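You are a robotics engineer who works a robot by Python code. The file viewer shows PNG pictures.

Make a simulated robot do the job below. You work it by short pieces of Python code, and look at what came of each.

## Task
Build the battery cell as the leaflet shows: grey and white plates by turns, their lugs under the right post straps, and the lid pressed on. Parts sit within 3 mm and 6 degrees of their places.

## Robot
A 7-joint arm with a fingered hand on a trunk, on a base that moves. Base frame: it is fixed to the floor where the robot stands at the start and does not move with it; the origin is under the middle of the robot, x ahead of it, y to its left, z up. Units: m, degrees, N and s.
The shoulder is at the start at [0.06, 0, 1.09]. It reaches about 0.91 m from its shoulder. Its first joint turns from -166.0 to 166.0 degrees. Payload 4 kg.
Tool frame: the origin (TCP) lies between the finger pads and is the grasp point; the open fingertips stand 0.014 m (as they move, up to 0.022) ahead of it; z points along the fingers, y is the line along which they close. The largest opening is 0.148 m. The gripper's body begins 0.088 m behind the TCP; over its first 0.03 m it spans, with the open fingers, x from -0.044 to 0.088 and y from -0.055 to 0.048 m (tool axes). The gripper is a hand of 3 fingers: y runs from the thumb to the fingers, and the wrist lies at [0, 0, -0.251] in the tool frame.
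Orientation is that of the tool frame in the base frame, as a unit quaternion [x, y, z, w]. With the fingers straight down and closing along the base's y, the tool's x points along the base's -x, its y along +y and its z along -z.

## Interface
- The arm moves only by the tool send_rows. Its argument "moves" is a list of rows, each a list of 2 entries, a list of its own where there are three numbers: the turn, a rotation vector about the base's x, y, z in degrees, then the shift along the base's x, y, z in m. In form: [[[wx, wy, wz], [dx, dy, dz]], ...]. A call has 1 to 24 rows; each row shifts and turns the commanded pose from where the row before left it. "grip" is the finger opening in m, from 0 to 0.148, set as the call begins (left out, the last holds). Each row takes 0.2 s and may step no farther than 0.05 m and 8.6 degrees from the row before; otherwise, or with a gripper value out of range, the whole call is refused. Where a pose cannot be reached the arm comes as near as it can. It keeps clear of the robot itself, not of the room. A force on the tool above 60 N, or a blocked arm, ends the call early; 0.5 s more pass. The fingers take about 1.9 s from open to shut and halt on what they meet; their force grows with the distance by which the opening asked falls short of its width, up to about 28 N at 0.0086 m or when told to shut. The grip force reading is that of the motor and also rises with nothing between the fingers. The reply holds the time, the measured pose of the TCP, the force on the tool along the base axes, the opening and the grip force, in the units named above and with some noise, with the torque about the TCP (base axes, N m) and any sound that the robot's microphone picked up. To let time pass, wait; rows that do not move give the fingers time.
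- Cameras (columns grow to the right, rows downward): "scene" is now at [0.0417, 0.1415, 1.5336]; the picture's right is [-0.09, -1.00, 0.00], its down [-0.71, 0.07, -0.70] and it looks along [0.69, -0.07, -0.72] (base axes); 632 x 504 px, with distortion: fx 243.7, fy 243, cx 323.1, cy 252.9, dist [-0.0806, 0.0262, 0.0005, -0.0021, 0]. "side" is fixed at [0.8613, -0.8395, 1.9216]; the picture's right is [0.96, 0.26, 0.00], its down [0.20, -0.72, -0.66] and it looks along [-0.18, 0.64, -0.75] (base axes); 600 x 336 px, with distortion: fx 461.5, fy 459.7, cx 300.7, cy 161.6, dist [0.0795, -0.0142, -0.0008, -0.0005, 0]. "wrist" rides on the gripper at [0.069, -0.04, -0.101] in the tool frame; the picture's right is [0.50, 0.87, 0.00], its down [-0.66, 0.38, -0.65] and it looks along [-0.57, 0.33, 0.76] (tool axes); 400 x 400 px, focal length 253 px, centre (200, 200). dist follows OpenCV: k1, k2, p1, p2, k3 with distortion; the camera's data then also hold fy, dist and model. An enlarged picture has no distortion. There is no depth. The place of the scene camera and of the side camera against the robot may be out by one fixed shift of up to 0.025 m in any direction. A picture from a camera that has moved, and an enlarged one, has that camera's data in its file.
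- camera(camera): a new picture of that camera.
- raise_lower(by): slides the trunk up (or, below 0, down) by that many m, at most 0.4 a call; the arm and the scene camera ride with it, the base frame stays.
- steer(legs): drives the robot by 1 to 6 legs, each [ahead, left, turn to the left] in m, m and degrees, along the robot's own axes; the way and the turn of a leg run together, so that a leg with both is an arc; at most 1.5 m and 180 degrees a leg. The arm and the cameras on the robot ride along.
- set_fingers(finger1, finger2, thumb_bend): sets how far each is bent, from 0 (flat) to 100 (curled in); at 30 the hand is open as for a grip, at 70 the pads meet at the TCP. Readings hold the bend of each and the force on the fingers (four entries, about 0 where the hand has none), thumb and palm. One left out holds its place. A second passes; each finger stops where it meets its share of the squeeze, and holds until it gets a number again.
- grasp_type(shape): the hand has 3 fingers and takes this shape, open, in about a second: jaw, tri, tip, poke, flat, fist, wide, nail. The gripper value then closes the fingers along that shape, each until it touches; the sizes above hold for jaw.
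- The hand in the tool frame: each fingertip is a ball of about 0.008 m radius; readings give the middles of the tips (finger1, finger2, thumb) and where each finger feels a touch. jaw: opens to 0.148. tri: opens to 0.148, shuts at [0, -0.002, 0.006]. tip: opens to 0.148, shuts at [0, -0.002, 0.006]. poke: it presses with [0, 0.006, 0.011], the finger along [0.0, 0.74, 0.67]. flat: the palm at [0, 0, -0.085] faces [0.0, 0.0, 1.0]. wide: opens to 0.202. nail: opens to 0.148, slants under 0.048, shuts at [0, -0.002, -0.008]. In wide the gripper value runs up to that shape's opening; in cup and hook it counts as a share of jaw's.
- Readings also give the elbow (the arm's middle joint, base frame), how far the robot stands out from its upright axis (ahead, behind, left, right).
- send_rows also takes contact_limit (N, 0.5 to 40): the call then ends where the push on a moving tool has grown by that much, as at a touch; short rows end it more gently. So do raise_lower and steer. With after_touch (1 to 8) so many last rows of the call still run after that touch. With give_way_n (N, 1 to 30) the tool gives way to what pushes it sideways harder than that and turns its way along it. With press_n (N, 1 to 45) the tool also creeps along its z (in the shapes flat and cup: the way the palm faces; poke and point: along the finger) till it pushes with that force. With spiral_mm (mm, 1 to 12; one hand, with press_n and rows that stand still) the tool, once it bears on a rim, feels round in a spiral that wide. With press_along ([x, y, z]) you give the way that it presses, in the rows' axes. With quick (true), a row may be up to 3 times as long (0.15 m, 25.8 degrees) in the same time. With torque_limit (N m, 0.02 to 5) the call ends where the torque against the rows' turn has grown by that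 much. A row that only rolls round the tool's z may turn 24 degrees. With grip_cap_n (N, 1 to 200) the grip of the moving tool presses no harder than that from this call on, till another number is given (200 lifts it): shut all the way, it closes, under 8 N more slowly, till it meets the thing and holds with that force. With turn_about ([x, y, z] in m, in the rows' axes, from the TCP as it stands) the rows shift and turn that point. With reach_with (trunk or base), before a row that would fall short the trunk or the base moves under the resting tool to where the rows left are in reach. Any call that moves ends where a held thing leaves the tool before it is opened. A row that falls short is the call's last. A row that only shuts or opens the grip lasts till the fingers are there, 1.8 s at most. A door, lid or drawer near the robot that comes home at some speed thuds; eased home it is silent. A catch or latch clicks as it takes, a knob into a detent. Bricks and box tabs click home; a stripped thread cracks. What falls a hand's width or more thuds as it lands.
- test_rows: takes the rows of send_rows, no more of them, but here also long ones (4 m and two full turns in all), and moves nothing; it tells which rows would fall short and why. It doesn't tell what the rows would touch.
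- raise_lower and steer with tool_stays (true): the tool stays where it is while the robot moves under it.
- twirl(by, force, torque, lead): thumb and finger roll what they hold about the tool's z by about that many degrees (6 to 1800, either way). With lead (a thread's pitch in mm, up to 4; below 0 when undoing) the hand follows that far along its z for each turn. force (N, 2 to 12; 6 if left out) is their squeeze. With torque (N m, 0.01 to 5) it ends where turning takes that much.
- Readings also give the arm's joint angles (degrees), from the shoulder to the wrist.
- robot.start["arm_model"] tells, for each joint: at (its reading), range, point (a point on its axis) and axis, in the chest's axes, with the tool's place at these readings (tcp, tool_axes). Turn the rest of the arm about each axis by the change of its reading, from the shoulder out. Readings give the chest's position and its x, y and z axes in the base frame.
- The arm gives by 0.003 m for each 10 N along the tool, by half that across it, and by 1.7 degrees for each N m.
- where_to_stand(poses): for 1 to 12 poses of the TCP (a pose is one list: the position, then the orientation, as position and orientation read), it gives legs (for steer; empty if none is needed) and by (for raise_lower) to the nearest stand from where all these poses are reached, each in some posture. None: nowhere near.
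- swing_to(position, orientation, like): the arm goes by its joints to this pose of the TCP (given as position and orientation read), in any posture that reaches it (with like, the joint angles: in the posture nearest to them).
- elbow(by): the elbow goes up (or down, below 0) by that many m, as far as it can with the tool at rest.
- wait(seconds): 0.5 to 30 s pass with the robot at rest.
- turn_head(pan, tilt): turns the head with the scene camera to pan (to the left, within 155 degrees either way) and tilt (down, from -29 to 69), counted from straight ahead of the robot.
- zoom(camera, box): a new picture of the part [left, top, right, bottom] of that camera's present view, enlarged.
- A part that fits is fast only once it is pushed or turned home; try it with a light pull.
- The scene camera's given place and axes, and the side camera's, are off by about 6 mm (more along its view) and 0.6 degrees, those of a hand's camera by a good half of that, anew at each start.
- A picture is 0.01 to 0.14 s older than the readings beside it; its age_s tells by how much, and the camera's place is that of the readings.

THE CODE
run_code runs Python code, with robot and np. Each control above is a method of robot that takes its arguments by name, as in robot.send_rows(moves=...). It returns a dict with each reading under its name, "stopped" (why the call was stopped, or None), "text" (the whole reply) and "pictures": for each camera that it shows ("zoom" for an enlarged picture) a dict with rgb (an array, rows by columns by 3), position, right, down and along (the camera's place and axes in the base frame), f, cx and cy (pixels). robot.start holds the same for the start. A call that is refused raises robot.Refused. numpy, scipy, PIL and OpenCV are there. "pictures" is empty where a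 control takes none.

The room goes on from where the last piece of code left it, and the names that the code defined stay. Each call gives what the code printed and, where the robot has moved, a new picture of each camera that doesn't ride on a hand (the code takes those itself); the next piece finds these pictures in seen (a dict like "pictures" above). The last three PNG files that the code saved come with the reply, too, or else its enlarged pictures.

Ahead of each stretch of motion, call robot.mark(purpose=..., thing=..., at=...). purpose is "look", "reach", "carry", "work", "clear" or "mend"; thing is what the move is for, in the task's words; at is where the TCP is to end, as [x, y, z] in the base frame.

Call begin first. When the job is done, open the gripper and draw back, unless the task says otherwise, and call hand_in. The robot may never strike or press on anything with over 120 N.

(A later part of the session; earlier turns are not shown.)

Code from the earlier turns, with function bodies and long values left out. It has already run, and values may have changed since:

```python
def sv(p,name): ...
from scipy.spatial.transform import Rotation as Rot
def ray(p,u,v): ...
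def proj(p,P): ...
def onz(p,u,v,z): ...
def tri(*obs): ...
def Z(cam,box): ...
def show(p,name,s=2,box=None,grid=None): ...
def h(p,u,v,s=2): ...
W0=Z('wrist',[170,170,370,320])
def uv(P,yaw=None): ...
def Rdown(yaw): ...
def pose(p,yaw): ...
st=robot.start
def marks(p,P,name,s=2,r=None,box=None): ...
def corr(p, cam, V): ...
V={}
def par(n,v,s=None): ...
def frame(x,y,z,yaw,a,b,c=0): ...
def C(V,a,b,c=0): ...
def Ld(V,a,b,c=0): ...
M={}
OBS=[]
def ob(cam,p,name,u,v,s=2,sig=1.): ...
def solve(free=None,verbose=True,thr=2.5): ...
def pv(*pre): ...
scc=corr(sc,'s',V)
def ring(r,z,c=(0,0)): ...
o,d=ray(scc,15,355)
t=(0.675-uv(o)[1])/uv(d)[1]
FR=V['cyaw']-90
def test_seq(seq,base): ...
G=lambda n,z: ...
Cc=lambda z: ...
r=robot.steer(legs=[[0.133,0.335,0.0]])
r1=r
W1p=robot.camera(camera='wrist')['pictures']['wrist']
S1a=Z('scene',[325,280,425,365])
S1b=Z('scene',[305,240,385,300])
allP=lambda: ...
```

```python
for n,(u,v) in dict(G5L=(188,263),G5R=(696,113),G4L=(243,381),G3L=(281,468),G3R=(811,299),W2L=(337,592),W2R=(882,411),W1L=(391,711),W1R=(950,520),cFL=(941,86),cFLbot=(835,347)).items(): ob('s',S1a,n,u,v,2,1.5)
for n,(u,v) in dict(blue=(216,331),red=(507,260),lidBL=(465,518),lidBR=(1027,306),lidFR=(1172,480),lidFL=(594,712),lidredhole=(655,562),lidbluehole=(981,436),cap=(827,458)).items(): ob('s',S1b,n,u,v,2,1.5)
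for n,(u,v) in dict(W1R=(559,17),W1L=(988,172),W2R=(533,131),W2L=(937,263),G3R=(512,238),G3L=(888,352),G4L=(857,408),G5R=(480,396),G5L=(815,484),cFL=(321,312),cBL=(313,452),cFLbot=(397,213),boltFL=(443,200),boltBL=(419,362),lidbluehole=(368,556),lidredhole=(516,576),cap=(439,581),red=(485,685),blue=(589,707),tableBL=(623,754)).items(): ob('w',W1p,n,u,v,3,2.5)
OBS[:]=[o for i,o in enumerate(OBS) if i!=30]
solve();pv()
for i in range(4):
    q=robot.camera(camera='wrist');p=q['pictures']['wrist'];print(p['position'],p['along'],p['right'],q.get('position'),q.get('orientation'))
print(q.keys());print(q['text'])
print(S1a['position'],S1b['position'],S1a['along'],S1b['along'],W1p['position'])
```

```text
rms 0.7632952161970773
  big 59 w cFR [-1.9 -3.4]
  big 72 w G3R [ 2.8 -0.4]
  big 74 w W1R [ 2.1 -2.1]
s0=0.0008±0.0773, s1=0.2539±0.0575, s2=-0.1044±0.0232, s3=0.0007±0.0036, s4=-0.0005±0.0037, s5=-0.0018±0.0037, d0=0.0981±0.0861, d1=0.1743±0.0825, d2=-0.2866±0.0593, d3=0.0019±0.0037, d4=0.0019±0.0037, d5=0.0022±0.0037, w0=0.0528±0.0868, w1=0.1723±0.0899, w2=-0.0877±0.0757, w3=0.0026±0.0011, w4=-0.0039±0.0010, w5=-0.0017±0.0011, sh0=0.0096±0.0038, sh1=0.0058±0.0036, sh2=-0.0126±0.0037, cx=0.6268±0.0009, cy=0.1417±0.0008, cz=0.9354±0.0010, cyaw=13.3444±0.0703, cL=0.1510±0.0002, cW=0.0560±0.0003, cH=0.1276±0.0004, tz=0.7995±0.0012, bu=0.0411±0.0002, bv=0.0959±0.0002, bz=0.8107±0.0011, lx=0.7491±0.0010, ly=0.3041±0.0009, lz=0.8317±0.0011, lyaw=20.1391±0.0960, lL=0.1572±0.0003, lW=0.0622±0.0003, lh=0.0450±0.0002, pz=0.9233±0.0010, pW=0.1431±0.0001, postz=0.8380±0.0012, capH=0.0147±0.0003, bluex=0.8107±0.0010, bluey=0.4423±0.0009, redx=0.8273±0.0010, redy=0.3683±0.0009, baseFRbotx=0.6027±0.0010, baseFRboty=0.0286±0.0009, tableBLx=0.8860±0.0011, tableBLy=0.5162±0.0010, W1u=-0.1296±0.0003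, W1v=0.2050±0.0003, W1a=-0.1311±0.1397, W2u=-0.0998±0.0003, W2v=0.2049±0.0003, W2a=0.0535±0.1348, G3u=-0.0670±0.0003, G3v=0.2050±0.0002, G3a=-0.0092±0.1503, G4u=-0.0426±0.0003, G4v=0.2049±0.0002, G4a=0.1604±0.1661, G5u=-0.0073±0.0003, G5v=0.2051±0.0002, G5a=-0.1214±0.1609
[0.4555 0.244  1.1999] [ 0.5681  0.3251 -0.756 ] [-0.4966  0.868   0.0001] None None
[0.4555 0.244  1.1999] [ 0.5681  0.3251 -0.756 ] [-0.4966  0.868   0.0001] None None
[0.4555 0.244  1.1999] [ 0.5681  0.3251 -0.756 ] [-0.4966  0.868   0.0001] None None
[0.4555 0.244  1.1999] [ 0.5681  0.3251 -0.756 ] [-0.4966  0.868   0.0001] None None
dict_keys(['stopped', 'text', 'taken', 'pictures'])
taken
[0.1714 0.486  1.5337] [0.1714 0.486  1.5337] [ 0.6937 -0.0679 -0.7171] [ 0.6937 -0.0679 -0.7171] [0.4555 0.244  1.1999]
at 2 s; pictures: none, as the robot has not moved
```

```python
YAW=V['cyaw'];FR=YAW-90;BK=FR-180
U=np.array([np.cos(np.radians(YAW)),np.sin(np.radians(YAW)),0]);Vv=np.array([-U[1],U[0],0]);Zz=np.array([0,0,1.])
last=r1; yaw_now=0.0
def cuv(P):
    d=np.asarray(P)-C(V,0,0);return np.array([d@U,d@Vv,np.asarray(P)[2]])
def W(u,v,z): 
    p=C(V,u,v);p[2]=z;return p
def meas_yaw(r,near):
    y=Rot.from_quat(r['orientation']).apply([0,1,0]);a=np.degrees(np.arctan2(y[1],y[0]))-90
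    return a+360*round((near-a)/360)
def rep(r):
    global last,yaw_now
    last=r
    Rm=Rot.from_quat(r['orientation']);yaw_now=meas_yaw(r,yaw_now);zt=Rm.apply([0,0,1])
    f=np.array(r['ft_force'])
    print(f"t={r['time']} stop={r['stopped']} uvz={cuv(r['position'])} yaw-FR={yaw_now-FR:.2f} tilt(u,v)={np.degrees(zt@U):.2f},{np.degrees(zt@Vv):.2f} F(u,v,z)={f@U:.1f},{f@Vv:.1f},{f[2]:.1f} M={r['moment']} gap={r['finger_gap']} gf={r['grasp_force']}")
    print('  tips',r['fingertips'],'ff',r['finger forces'],'j',r['joint angles'],'trunk',r['trunk travel left (down, up)'])
    for ln in r['text'].split('\n'):
        if any(k in ln.lower() for k in ['sound','heard','click','thud','short','touch','felt','microphone']): print('  >>',ln)
def plan(wps,step=0.04,turn=8.0,rnd=0.03,ease=True):
    # wps: list of (P,yaw); rounded corners, eased ends, from the measured pose
    Q=[np.r_[last['position'],yaw_now]]+[np.r_[P,y] for P,y in wps]
    D=[Q[0]]
    for i in range(1,len(Q)-1):
        a,b,c=Q[i-1],Q[i],Q[i+1]
        la=max(np.linalg.norm((b-a)[:3]),1e-6);lc=max(np.linalg.norm((c-b)[:3]),1e-6)
        A=b+(a-b)*min(rnd/la,.5);Cq=b+(c-b)*min(rnd/lc,.5)
        D+=[(1-t)**2*A+2*t*(1-t)*b+t*t*Cq for t in np.linspace(0,1,12)]
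    D=np.array(D+[Q[-1]]);dd=np.diff(D,axis=0)
    cost=np.maximum(np.linalg.norm(dd[:,:3],axis=1)/step,np.abs(dd[:,3])/turn)+1e-9
    s=np.r_[0,np.cumsum(cost)];T=s[-1]
    if ease and T>2.5:
        n=int(np.ceil(T+1.2));w=np.ones(n);w[0]=.5;w[-1]=.3
    else: n=max(1,int(np.ceil(T)));w=np.ones(n)
    ss=np.r_[0,np.cumsum(w)]/w.sum()*T
    X=np.stack([np.interp(ss,s,D[:,k]) for k in range(4)],1);dX=np.diff(X,axis=0)
    rows=[[[0,0,float(d[3])],[float(x) for x in d[:3]]] for d in dX]
    return rows
def level(rows,frac=1.0):
    zt=Rot.from_quat(last['orientation']).apply([0,0,1]);w=np.degrees(np.cross(zt,[0,0,-1]))*frac
    rows[0][0][0]+=float(w[0]);rows[0][0][1]+=float(w[1]);return rows
def run(rows,**kw):
    global yaw_now
    for i in range(0,len(rows),24):
        ch=rows[i:i+24];r=robot.send_rows(moves=ch,**kw)
        yaw_now+=sum(x[0][2] for x in ch) if not r['stopped'] else 0
        rep(r)
        if r['stopped']: break
    return r
def go(wps,step=0.04,turn=8.0,rnd=0.03,**kw): return run(plan(wps,step,turn,rnd),**kw)
rep(r1)
tgt=W(V['G5u']+0.004,V['G5v'],0.975)
robot.mark(purpose='reach',thing='grey plate',at=list(map(float,tgt)))
r=go([(tgt+[0,0,.03],FR),(tgt,FR)],grip=0.023)
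print(r['text'])
D2=Z('side',[240,40,360,108]);W2p=robot.camera(camera='wrist')['pictures']['wrist']
tipsW=lambda r:Rot.from_quat(r['orientation']).apply(r['fingertips'])+np.array(r['position'])
marks(corr(D2,'d',V),tipsW(r),'a.png',r=.008);marks(corr(W2p,'w',V),np.vstack([allP(),tipsW(r)]),'b.png',s=3)
```

```text
t=2.4 stop=None uvz=[-0.0669  0.1604  1.0995] yaw-FR=76.43 tilt(u,v)=0.00,0.00 F(u,v,z)=-0.2,-0.1,0.1 M=[0.03, -0.01, -0.01] gap=0.1477 gf=0.1
  tips [[0.0712, 0.0412, 0.0066], [-0.0714, 0.0411, 0.0064], [-0.0003, -0.0828, 0.0051]] ff [0.0, 0.1, 0.0, 0.0, 0.0, 0.0] j [-7.0, -2.1, -16.8, 112.3, -0.7, 69.7, -99.6] trunk [-0.525, 0.065]
t=5.2 stop=None uvz=[-0.005   0.2047  0.9706] yaw-FR=0.05 tilt(u,v)=0.05,-0.25 F(u,v,z)=-0.0,-0.1,0.0 M=[-0.02, -0.02, 0.02] gap=0.0243 gf=0.0
  tips [[0.015, 0.0093, 0.0053], [-0.0165, 0.0087, 0.0046], [0.0004, -0.0197, 0.0053]] ff [0.0, 0.1, 0.0, 0.1, 0.0, 0.1] j [-12.8, 14.5, -15.0, 116.9, 4.7, 49.1, -18.4] trunk [-0.525, 0.065]
time: 5.2
position: [0.5747, 0.3397, 0.9706]
orientation: [0.62, 0.785, -0.001, 0.002]
ft_force: [0.0, -0.1, 0.0]
moment: [-0.02, -0.02, 0.02]
finger_gap: 0.0243
grasp_force: 0.0
shape: jaw
bend: [65.0, 65.0, 63.0]
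finger forces: [0.0, 0.1, 0.0, 0.1, 0.0, 0.1]
fingertips: [[0.015, 0.0093, 0.0053], [-0.0165, 0.0087, 0.0046], [0.0004, -0.0197, 0.0053]]
joint angles: [-12.8, 14.5, -15.0, 116.9, 4.7, 49.1, -18.4]
elbow: [0.3104, 0.362, 1.4069]
joints allow a turn about the tool's z of: [240.0, -160.0]
trunk travel left (down, up): [-0.525, 0.065]
robot x, y, heading: [0.1321, 0.3423, -0.1]
stands out: [0.496, 0.339, 0.328, 0.328]
chest position: [0.1294, 0.3437, 1.0899]
chest axes: [[1.0, -0.0038, 0.0001], [0.0038, 1.0, -0.0001], [-0.0001, 0.0001, 1.0]]
head pan, tilt: [-5.4, 45.8]
at 5 s; pictures: scene, side, a.png, b.png
```

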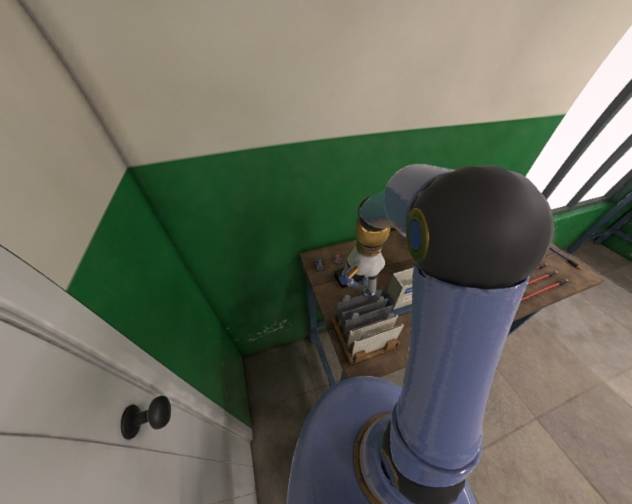

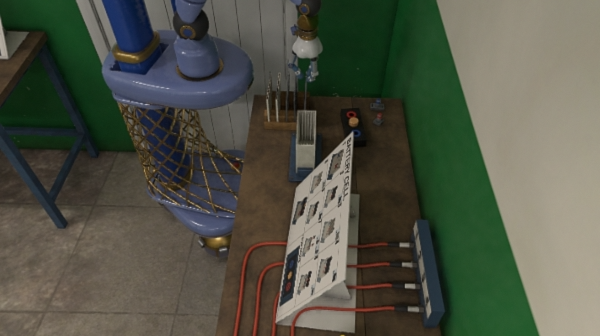

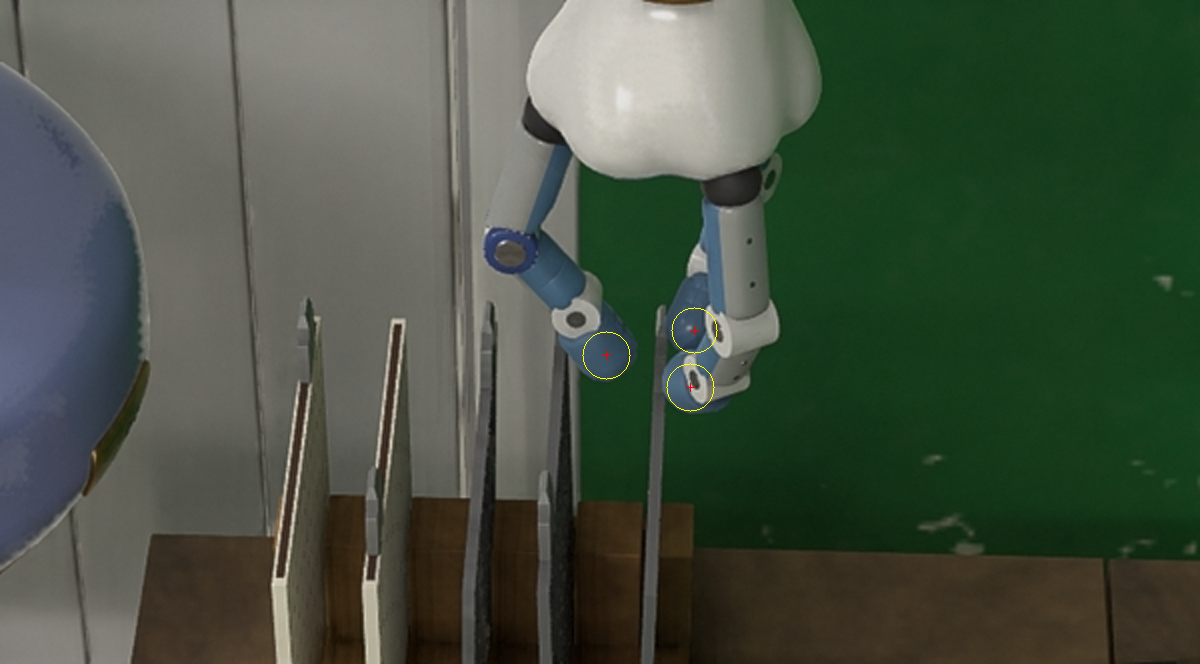

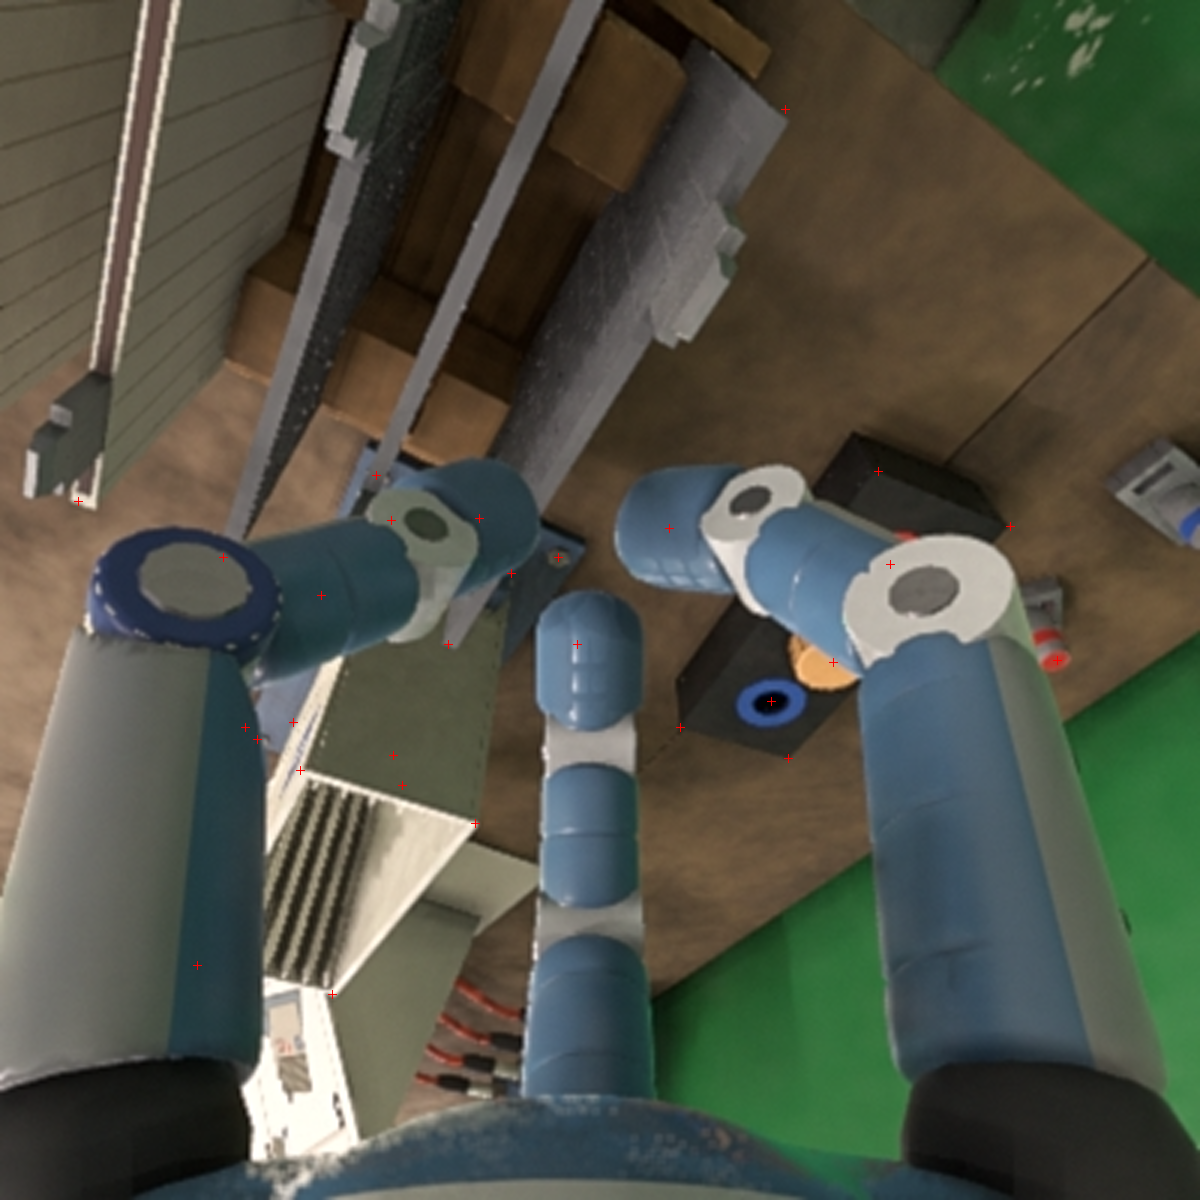

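```python
_corr0=corr
def corr(p,cam,V):
    q=_corr0(p,cam,V)
    i=p.get('id')
    if i is not None:
        e=np.array([V[f'n{i}_{k}'] for k in range(6)]);Rm=Rot.from_rotvec(np.radians(e[:3]));tc=np.asarray(p['tcp'])
        q.update(position=tc+Rm.apply(q['position']-tc)+e[3:],right=Rm.apply(q['right']),down=Rm.apply(q['down']),along=Rm.apply(q['along']))
    return q
NID=[0]
def tag(p,r,same=None):
    if same is not None: p['id']=same['id'];p['tcp']=same['tcp'];return p
    NID[0]+=1;p['id']=NID[0];p['tcp']=np.array(r['position'])
    for k in range(6): par(f'n{NID[0]}_{k}',0,.12 if k<3 else .0005)
    return p
tag(W0,st);tag(W1p,r1);tag(W2p,r)
for o in OBS:
    if o[0]=='w':
        src_=W0 if np.allclose(o[1]['position'],W0['position']) else W1p
        o[1]['id']=src_['id'];o[1]['tcp']=src_['tcp']
for n,(u,v) in dict(G5R=(451,645),W2R=(85,505),cFL=(300,767),cBL=(476,822),cBR=(332,990),boltBL=(559,557),lidbluehole=(771,701),red=(1056,659),lidFR=(678,724),lidBR=(789,758),lidBL=(1010,526)).items(): ob('w',W2p,n,u,v,3,2.5)
def add_tips(r,name,cam,p,pix,s,sig):
    T=tipsW(r)
    for i,px in enumerate(pix):
        if px is None: continue
        M[f'tip{name}_{i}']=lambda V,X=T[i].copy():X
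        ob(cam,p,f'tip{name}_{i}',*px,s,sig)
add_tips(r,'2','d',D2,[None,(691,384),(606,352)],2,3)
solve();pv('w','c','G','W','pz','pW','tz')
```

```text
rms 0.6817633720095901
  big 59 w cFR [-2.1 -2.8]
w0=0.0117±0.1131, w1=0.0460±0.1164, w2=0.0043±0.0989, w3=0.0027±0.0008, w4=-0.0045±0.0008, w5=-0.0019±0.0008, cx=0.6268±0.0005, cy=0.1411±0.0005, cz=0.9348±0.0007, cyaw=13.3026±0.0695, cL=0.1509±0.0002, cW=0.0560±0.0003, cH=0.1277±0.0003, tz=0.7987±0.0009, pz=0.9227±0.0007, pW=0.1430±0.0001, capH=0.0148±0.0003, W1u=-0.1295±0.0003, W1v=0.2050±0.0003, W1a=-0.1550±0.1370, W2u=-0.0997±0.0003, W2v=0.2049±0.0002, W2a=0.0693±0.1318, G3u=-0.0669±0.0003, G3v=0.2050±0.0002, G3a=-0.0243±0.1476, G4u=-0.0425±0.0003, G4v=0.2049±0.0002, G4a=0.1338±0.1635, G5u=-0.0072±0.0003, G5v=0.2051±0.0002, G5a=-0.1099±0.1581
at 5 s; pictures: none, as the robot has not moved
```

```python
tgt=W(V['G5u']+0.0042,V['G5v'],0.920)
robot.mark(purpose='reach',thing='grey plate',at=list(map(float,tgt)))
r=go([(tgt,FR)],step=0.015,contact_limit=4)
D3=Z('side',[260,60,340,105]);marks(corr(D3,'d',V),tipsW(r),'a.png',r=.008)
print([cuv(t) for t in tipsW(r)])
```

```text
t=7.7 stop=None uvz=[-0.0019  0.2062  0.923 ] yaw-FR=0.21 tilt(u,v)=0.05,-0.25 F(u,v,z)=-0.1,0.2,-0.5 M=[0.01, 0.0, 0.04] gap=0.0238 gf=0.1
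  tips [[0.0159, 0.01, 0.0063], [-0.017, 0.0098, 0.0065], [0.0004, -0.0197, 0.0053]] ff [0.0, 0.0, 0.0, 0.1, 0.0, 0.0] j [-11.7, 20.2, -13.7, 119.3, 6.9, 41.1, -20.0] trunk [-0.525, 0.065]
[array([0.008 , 0.2221, 0.9166]), array([0.008 , 0.1892, 0.9166]), array([-0.0216,  0.2065,  0.9177])]
at 8 s; pictures: scene, side, a.png
```

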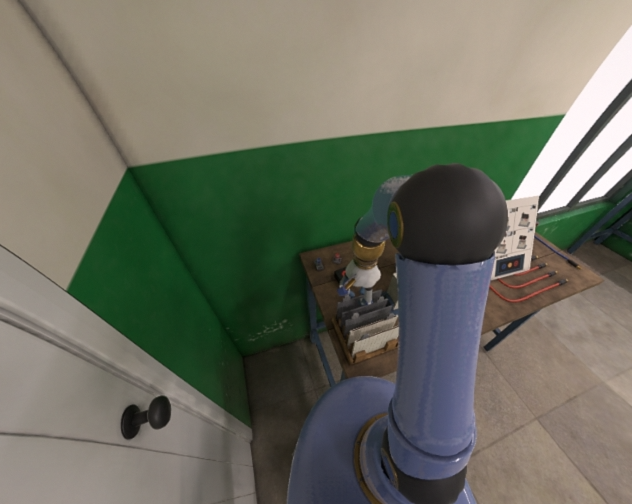

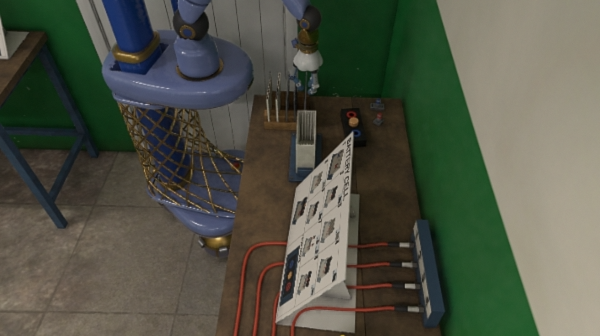

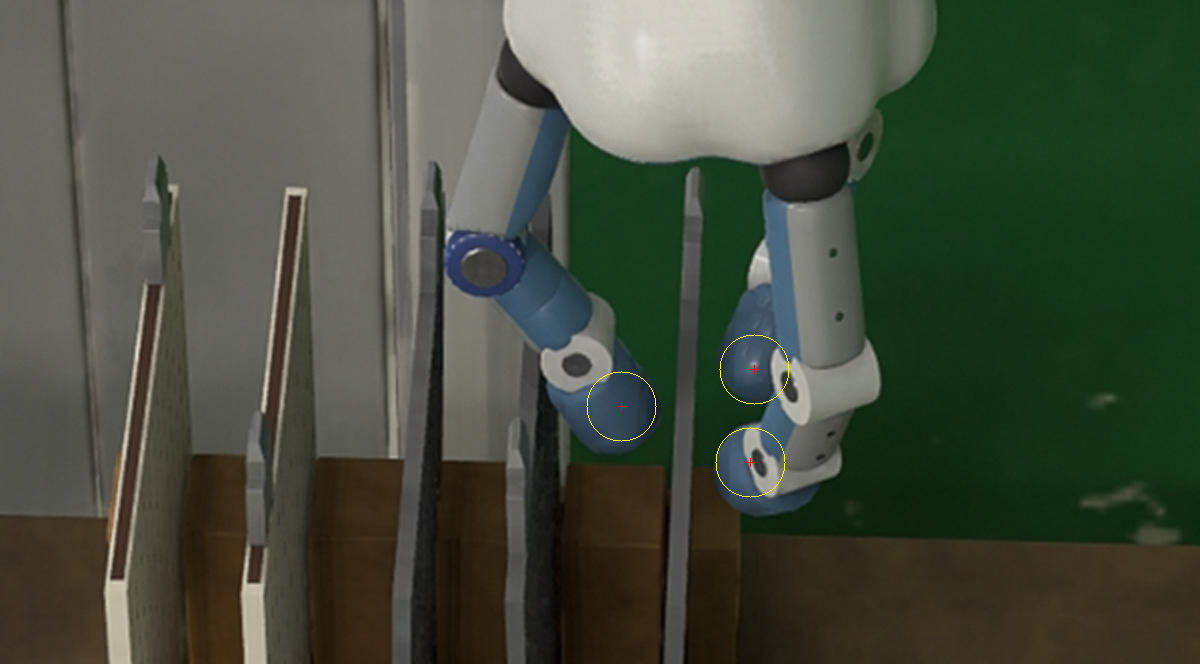

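```python
r=run([[[0,0,0],[float(x) for x in (-0.0007*U-0.0015*Zz-0.0005*Vv)]]]+[[[0,0,0],[0,0,0]]]*3,grip=0.0,grip_cap_n=20)
print(r['text'])
D3=Z('side',[260,60,340,105]);marks(corr(D3,'d',V),tipsW(r),'a.png',r=.008)
print([cuv(t) for t in tipsW(r)]);pv('n')
```

```text
t=8.9 stop=None uvz=[-0.0024  0.2049  0.923 ] yaw-FR=0.05 tilt(u,v)=0.05,-0.25 F(u,v,z)=-0.4,-0.1,0.3 M=[-0.03, -0.01, -0.02] gap=0.0035 gf=9.8
  tips [[0.007, 0.0039, 0.0072], [-0.007, 0.0036, 0.0062], [0.0005, -0.0147, 0.0067]] ff [0.1, 0.1, 0.1, 0.1, 0.7, 0.0] j [-11.6, 20.3, -13.7, 119.6, 6.9, 40.8, -20.2] trunk [-0.525, 0.065]
  >> touch: [-, -, [0.0004, -0.0083, 0.0071]]
time: 8.9
position: [0.5772, 0.3399, 0.923]
orientation: [0.62, 0.785, -0.001, 0.002]
ft_force: [-0.4, -0.2, 0.3]
mean force: [-0.23, -0.01, 0.05]
moment: [-0.03, -0.01, -0.02]
finger_gap: 0.0035
grasp_force: 9.8
shape: jaw
bend: [70.0, 69.0, 67.0]
finger forces: [0.1, 0.1, 0.1, 0.1, 0.7, 0.0]
fingertips: [[0.007, 0.0039, 0.0072], [-0.007, 0.0036, 0.0062], [0.0005, -0.0147, 0.0067]]
touch: [-, -, [0.0004, -0.0083, 0.0071]]
joint angles: [-11.6, 20.3, -13.7, 119.6, 6.9, 40.8, -20.2]
elbow: [0.3398, 0.3646, 1.3927]
joints allow a turn about the tool's z of: [240.0, -210.0]
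trunk travel left (down, up): [-0.525, 0.065]
robot x, y, heading: [0.1321, 0.3423, -0.1]
stands out: [0.497, 0.339, 0.328, 0.328]
chest position: [0.1295, 0.3437, 1.0899]
chest axes: [[1.0, -0.0038, 0.0], [0.0038, 1.0, -0.0001], [0.0, 0.0001, 1.0]]
head pan, tilt: [-5.4, 45.8]
[array([0.0015, 0.2118, 0.9158]), array([0.0012, 0.1978, 0.9168]), array([-0.0171,  0.2053,  0.9163])]
n1_0=0.0125±0.0932, n1_1=0.0338±0.0962, n1_2=0.0184±0.0907, n1_3=-0.0008±0.0006, n1_4=0.0000±0.0004, n1_5=-0.0002±0.0005, n2_0=-0.0098±0.1019, n2_1=0.0154±0.0994, n2_2=-0.0646±0.0981, n2_3=0.0006±0.0005, n2_4=0.0000±0.0004, n2_5=-0.0001±0.0004, n3_0=-0.0591±0.1108, n3_1=-0.0159±0.1033, n3_2=0.0427±0.1048, n3_3=-0.0000±0.0005, n3_4=0.0000±0.0005, n3_5=0.0003±0.0005
at 9 s; pictures: scene, side, a.png
```

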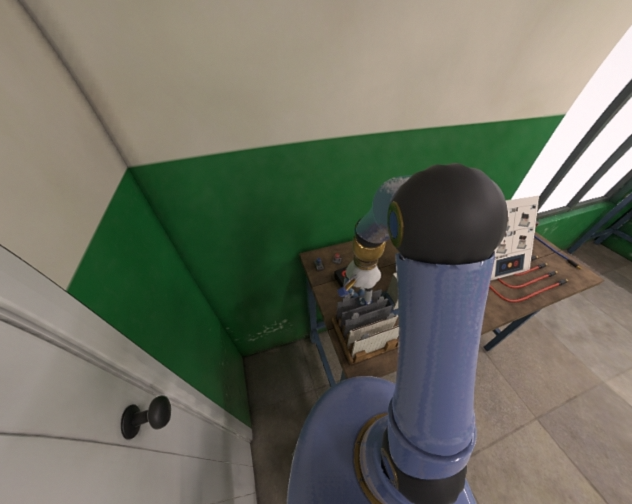

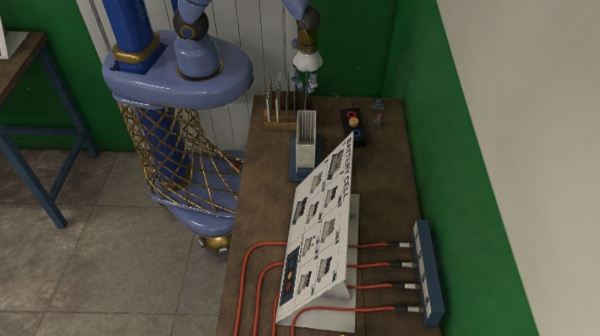

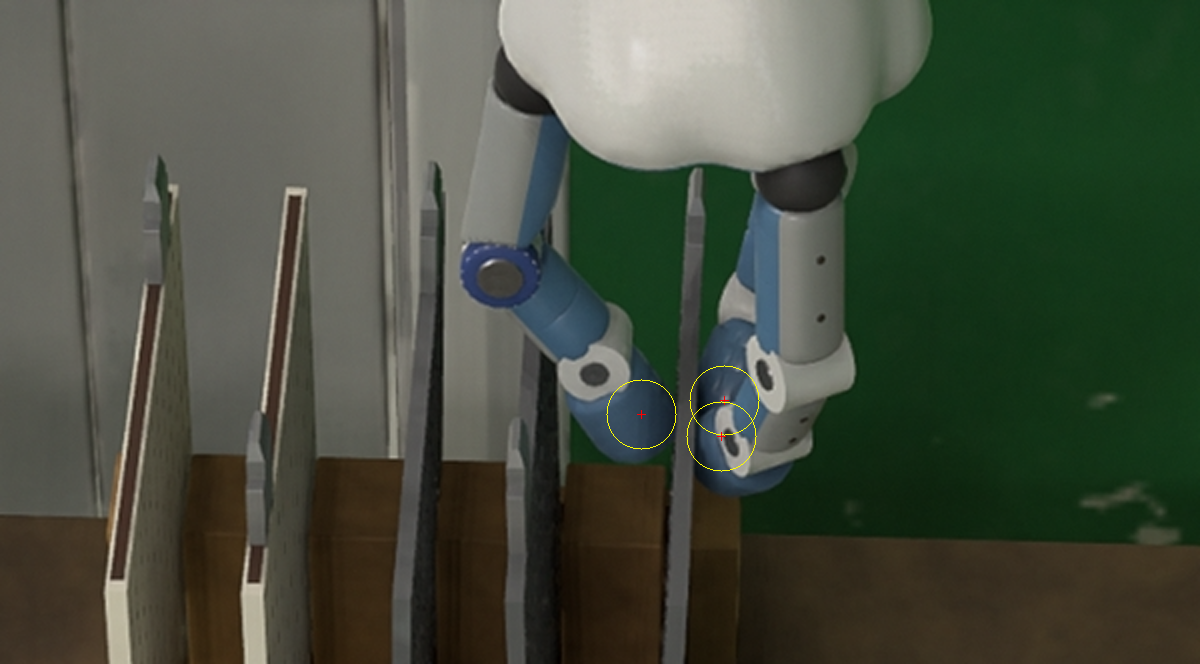

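```python
r=run([[[0,0,0],[float(x) for x in (-0.003*U-0.001*Zz)]]]+[[[0,0,0],[0,0,0]]]*3,grip=0.0)
print(r['text'])
D3=Z('side',[260,60,340,105]);marks(corr(D3,'d',V),tipsW(r),'a.png',r=.008)
print([cuv(t) for t in tipsW(r)])
W3=robot.camera(camera='wrist')['pictures']['wrist'];marks(corr(W3,'w',V),np.vstack([allP(),tipsW(r)]),'b.png',s=3)
```

```text
t=9.8 stop=None uvz=[-0.0049  0.2049  0.9201] yaw-FR=0.05 tilt(u,v)=0.05,-0.25 F(u,v,z)=0.4,0.6,0.1 M=[0.03, -0.02, -0.04] gap=0.0055 gf=19.8
  tips [[0.0046, 0.0038, 0.0048], [-0.0046, 0.0034, 0.0051], [-0.0002, -0.0119, 0.0052]] ff [0.0, 0.1, 0.0, 0.0, 17.3, 0.0] j [-11.5, 20.1, -13.7, 120.1, 7.0, 40.4, -20.3] trunk [-0.525, 0.065]
  >> touch: [-, -, [-0.0006, -0.0063, 0.0044]]
time: 9.8
position: [0.5748, 0.3394, 0.9201]
orientation: [0.62, 0.785, -0.001, 0.002]
ft_force: [0.2, 0.7, 0.1]
mean force: [-0.07, 0.72, 0.49]
moment: [0.03, -0.02, -0.04]
finger_gap: 0.0055
grasp_force: 19.8
shape: jaw
bend: [71.0, 71.0, 67.0]
finger forces: [0.0, 0.1, 0.0, 0.0, 17.3, 0.0]
fingertips: [[0.0046, 0.0038, 0.0048], [-0.0046, 0.0034, 0.0051], [-0.0002, -0.0119, 0.0052]]
touch: [-, -, [-0.0006, -0.0063, 0.0044]]
joint angles: [-11.5, 20.1, -13.7, 120.1, 7.0, 40.4, -20.3]
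elbow: [0.3374, 0.3663, 1.3958]
joints allow a turn about the tool's z of: [240.0, -210.0]
trunk travel left (down, up): [-0.525, 0.065]
robot x, y, heading: [0.1321, 0.3423, -0.1]
stands out: [0.495, 0.339, 0.328, 0.328]
chest position: [0.1296, 0.3437, 1.0899]
chest axes: [[1.0, -0.0038, -0.0001], [0.0038, 1.0, -0.0001], [0.0001, 0.0001, 1.0]]
head pan, tilt: [-5.4, 45.8]
[array([-0.0011,  0.2095,  0.9153]), array([-0.0015,  0.2003,  0.915 ]), array([-0.0168,  0.2047,  0.9149])]
at 10 s; pictures: scene, side, a.png, b.png
```

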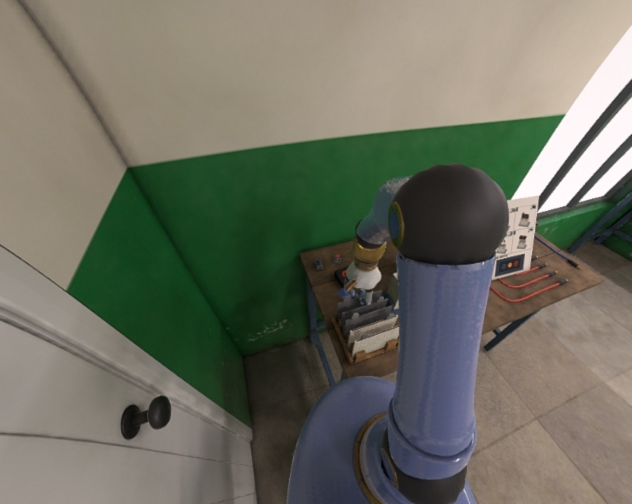

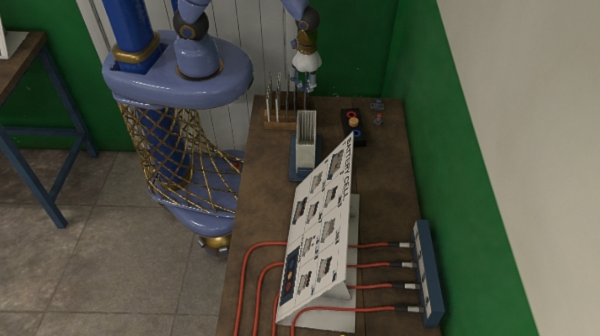

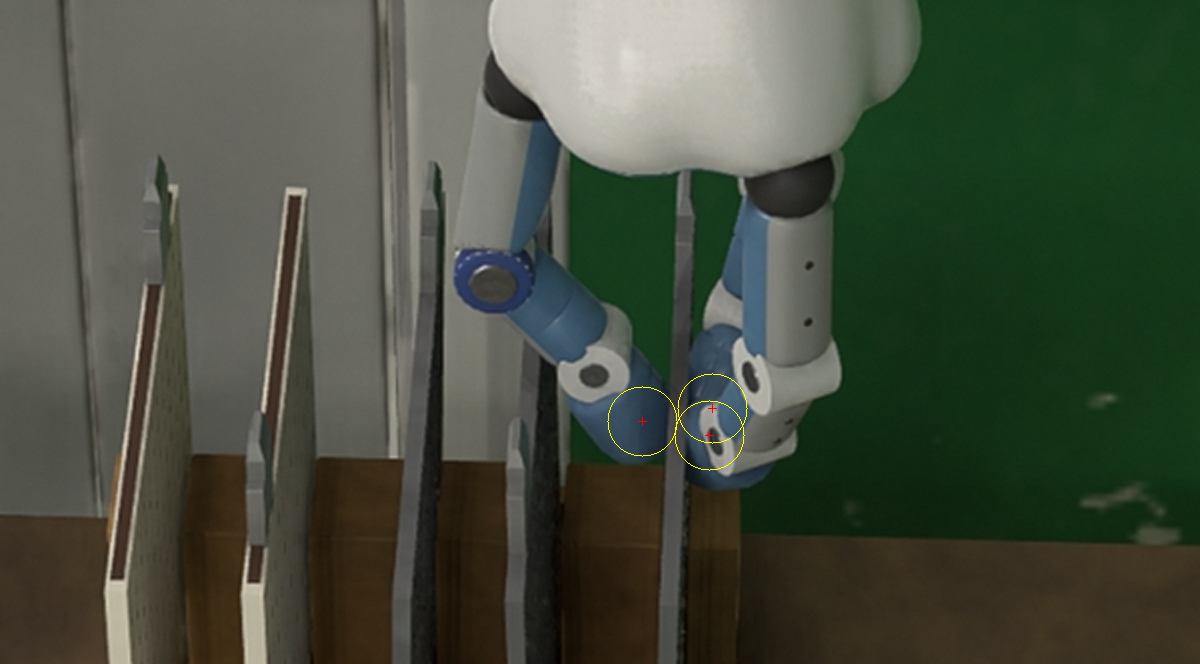

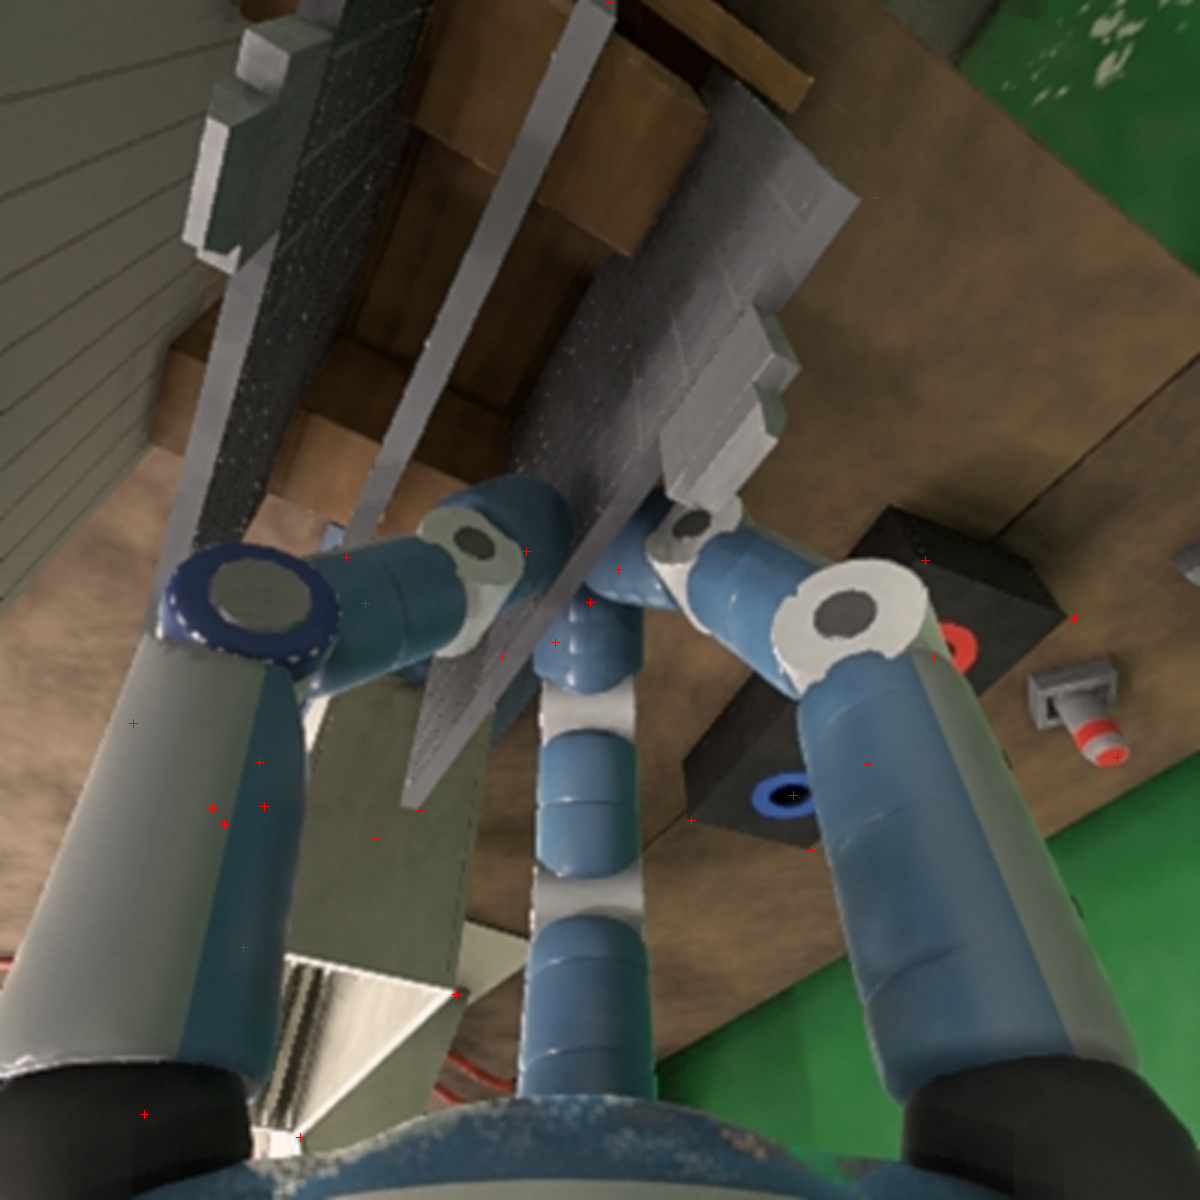

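```python
rG=r
p0=np.array(last['position'])
tgt=W(0.018+0.004,0.0,1.064)
robot.mark(purpose='carry',thing='grey plate',at=list(map(float,W(0.022,0,0.95))))
rows=[[[0,0,0],[0,0,z]] for z in (0.004,0.008,0.014,0.02)]
sav=dict(last);last=dict(last);last['position']=list(p0+[0,0,0.046])
rows+=plan([(np.r_[p0[:2],1.075],FR),(tgt+[0,0,0.011],FR),(tgt,FR)],step=0.03,rnd=0.02)
last=sav
r=run(rows)
print(r['text'])
def look3(r,sbox=None,dbox=[265,60,365,135]):
    w=tag(robot.camera(camera='wrist')['pictures']['wrist'],r)
    d=Z('side',dbox)
    s0=robot.camera(camera='scene')['pictures']['scene']
    c=proj(corr(s0,'s',V),C(V,0,0,0.03))[0]
    s=Z('scene',sbox or [int(c[0]-50),int(c[1]-42),int(c[0]+50),int(c[1]+38)])
    return w,d,s
w4,d4,s4=look3(r)
marks(corr(w4,'w',V),allP(),'a.png',s=3);show(d4,'b.png');marks(corr(s4,'s',V),allP(),'c.png')
```

```text
t=13.6 stop=None uvz=[ 0.0236 -0.0015  1.0649] yaw-FR=0.05 tilt(u,v)=-0.09,-0.07 F(u,v,z)=-0.6,-1.0,-3.1 M=[-0.01, 0.01, 0.01] gap=0.0054 gf=19.8
  tips [[0.0046, 0.0038, 0.0048], [-0.0046, 0.0034, 0.0051], [-0.0002, -0.0105, 0.0042]] ff [0.0, 0.0, 0.1, 0.1, 17.2, 0.0] j [7.5, 27.8, -22.7, 80.8, 10.8, 73.7, -44.6] trunk [-0.525, 0.065]
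  >> touch: [-, -, [-0.0002, -0.0069, 0.0055]]
time: 13.6
position: [0.6502, 0.1451, 1.0649]
orientation: [0.62, 0.785, -0.001, 0.0]
ft_force: [-0.4, -1.1, -3.1]
moment: [-0.01, 0.01, 0.01]
finger_gap: 0.0054
grasp_force: 19.8
shape: jaw
bend: [71.0, 71.0, 67.0]
finger forces: [0.0, 0.0, 0.1, 0.1, 17.2, 0.0]
fingertips: [[0.0046, 0.0038, 0.0048], [-0.0046, 0.0034, 0.0051], [-0.0002, -0.0105, 0.0042]]
touch: [-, -, [-0.0002, -0.0069, 0.0055]]
joint angles: [7.5, 27.8, -22.7, 80.8, 10.8, 73.7, -44.6]
elbow: [0.3737, 0.3036, 1.3705]
joints allow a turn about the tool's z of: [250.0, -140.0]
trunk travel left (down, up): [-0.525, 0.065]
robot x, y, heading: [0.1321, 0.3423, -0.1]
stands out: [0.573, 0.339, 0.328, 0.328]
chest position: [0.1297, 0.3436, 1.0901]
chest axes: [[1.0, -0.0038, -0.0002], [0.0038, 1.0, 0.0], [0.0002, 0.0, 1.0]]
head pan, tilt: [-5.4, 45.8]
at 14 s; pictures: scene, side, a.png, b.png, c.png
```

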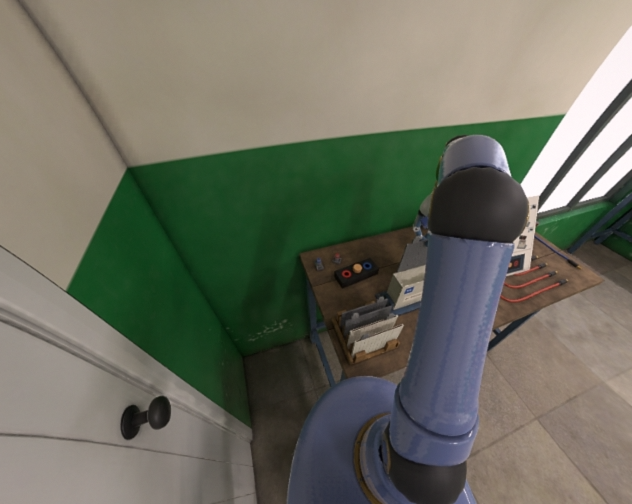

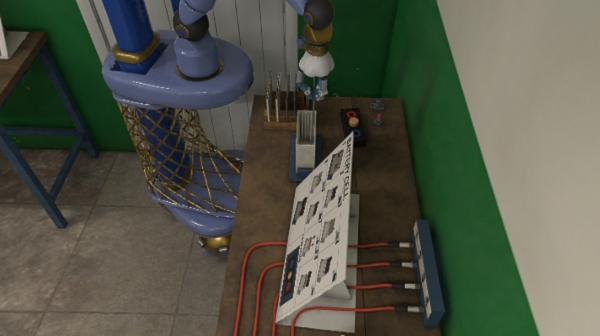

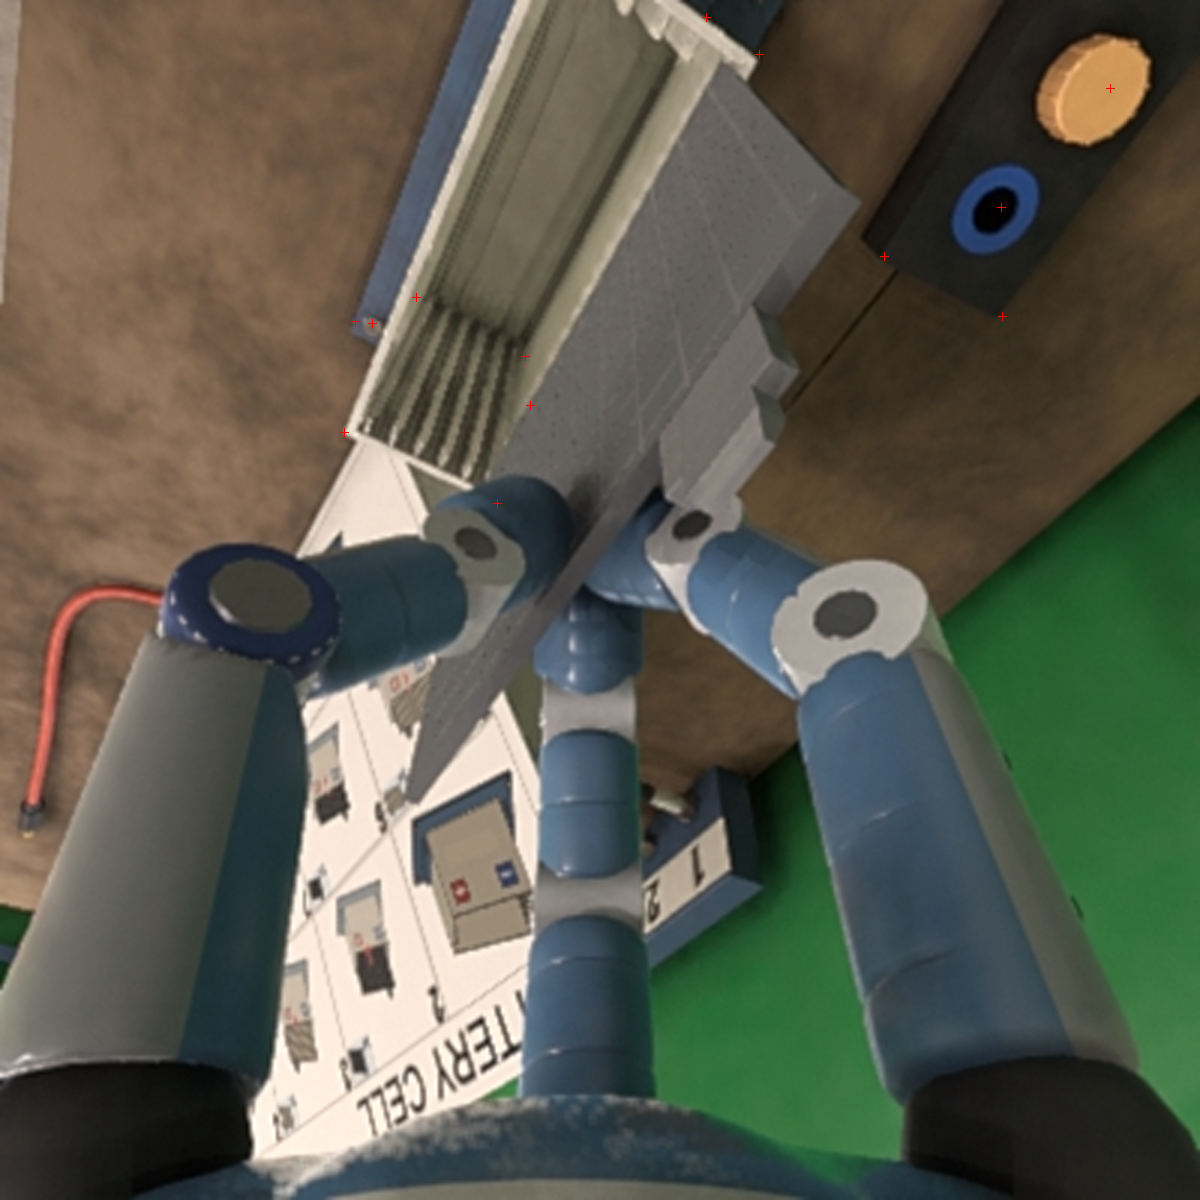

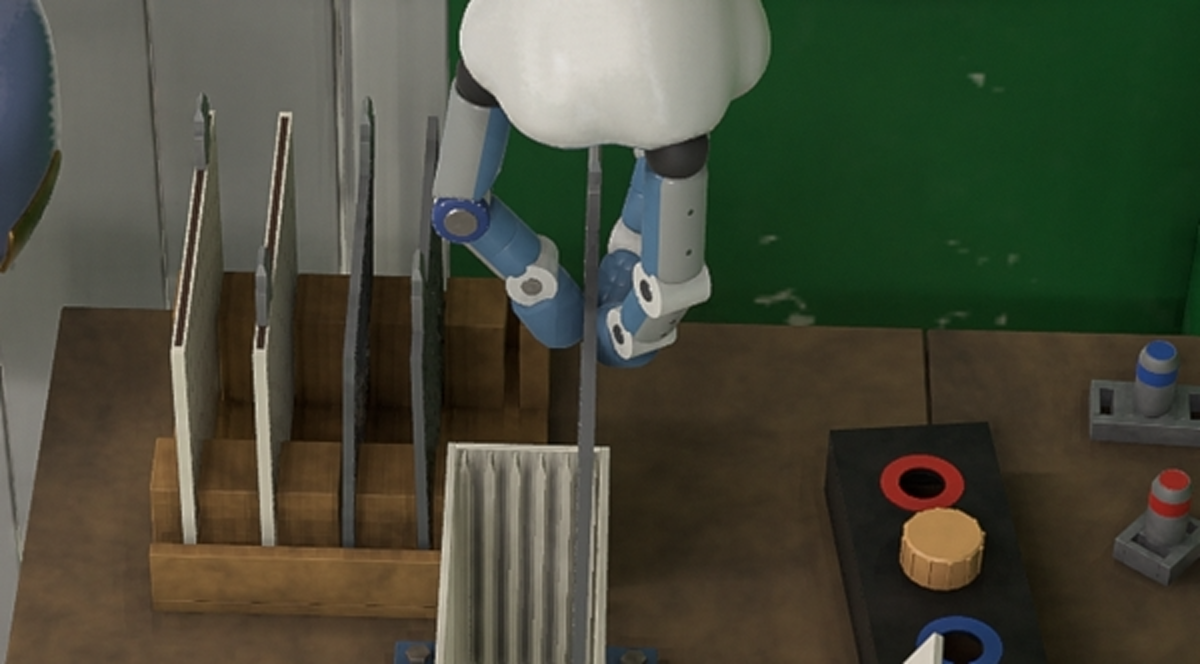

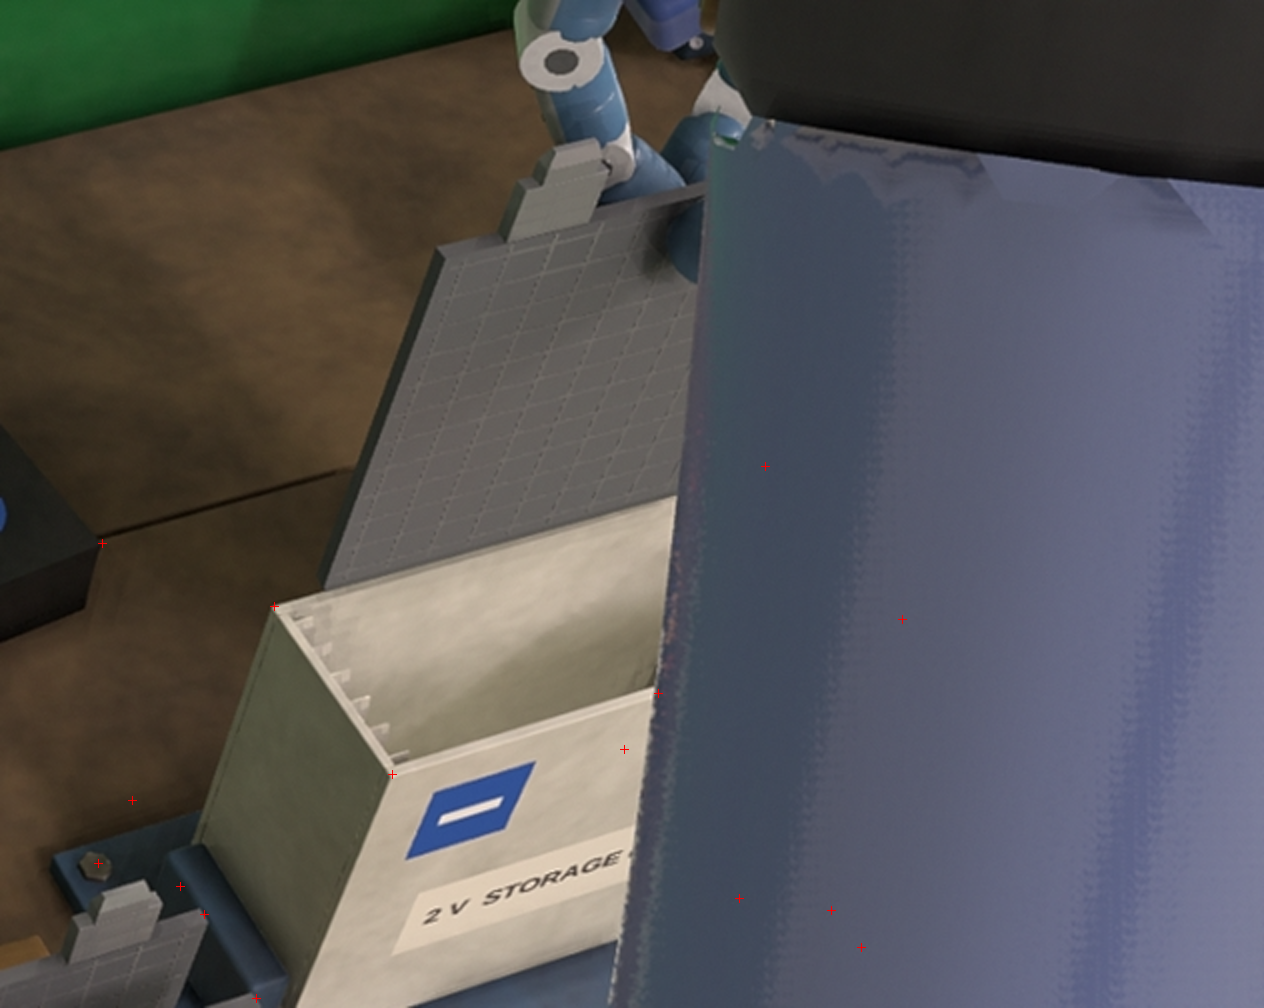

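```python
d4b=Z('side',[270,92,360,148]);show(d4b,'a.png')
s4b=Z('scene',[378,238,438,286]);show(s4b,'b.png')
w4b=tag(Z('wrist',[180,0,300,120]),r,w4);show(w4b,'c.png',2)
```

```text
at 14 s; pictures: a.png, b.png, c.png
```

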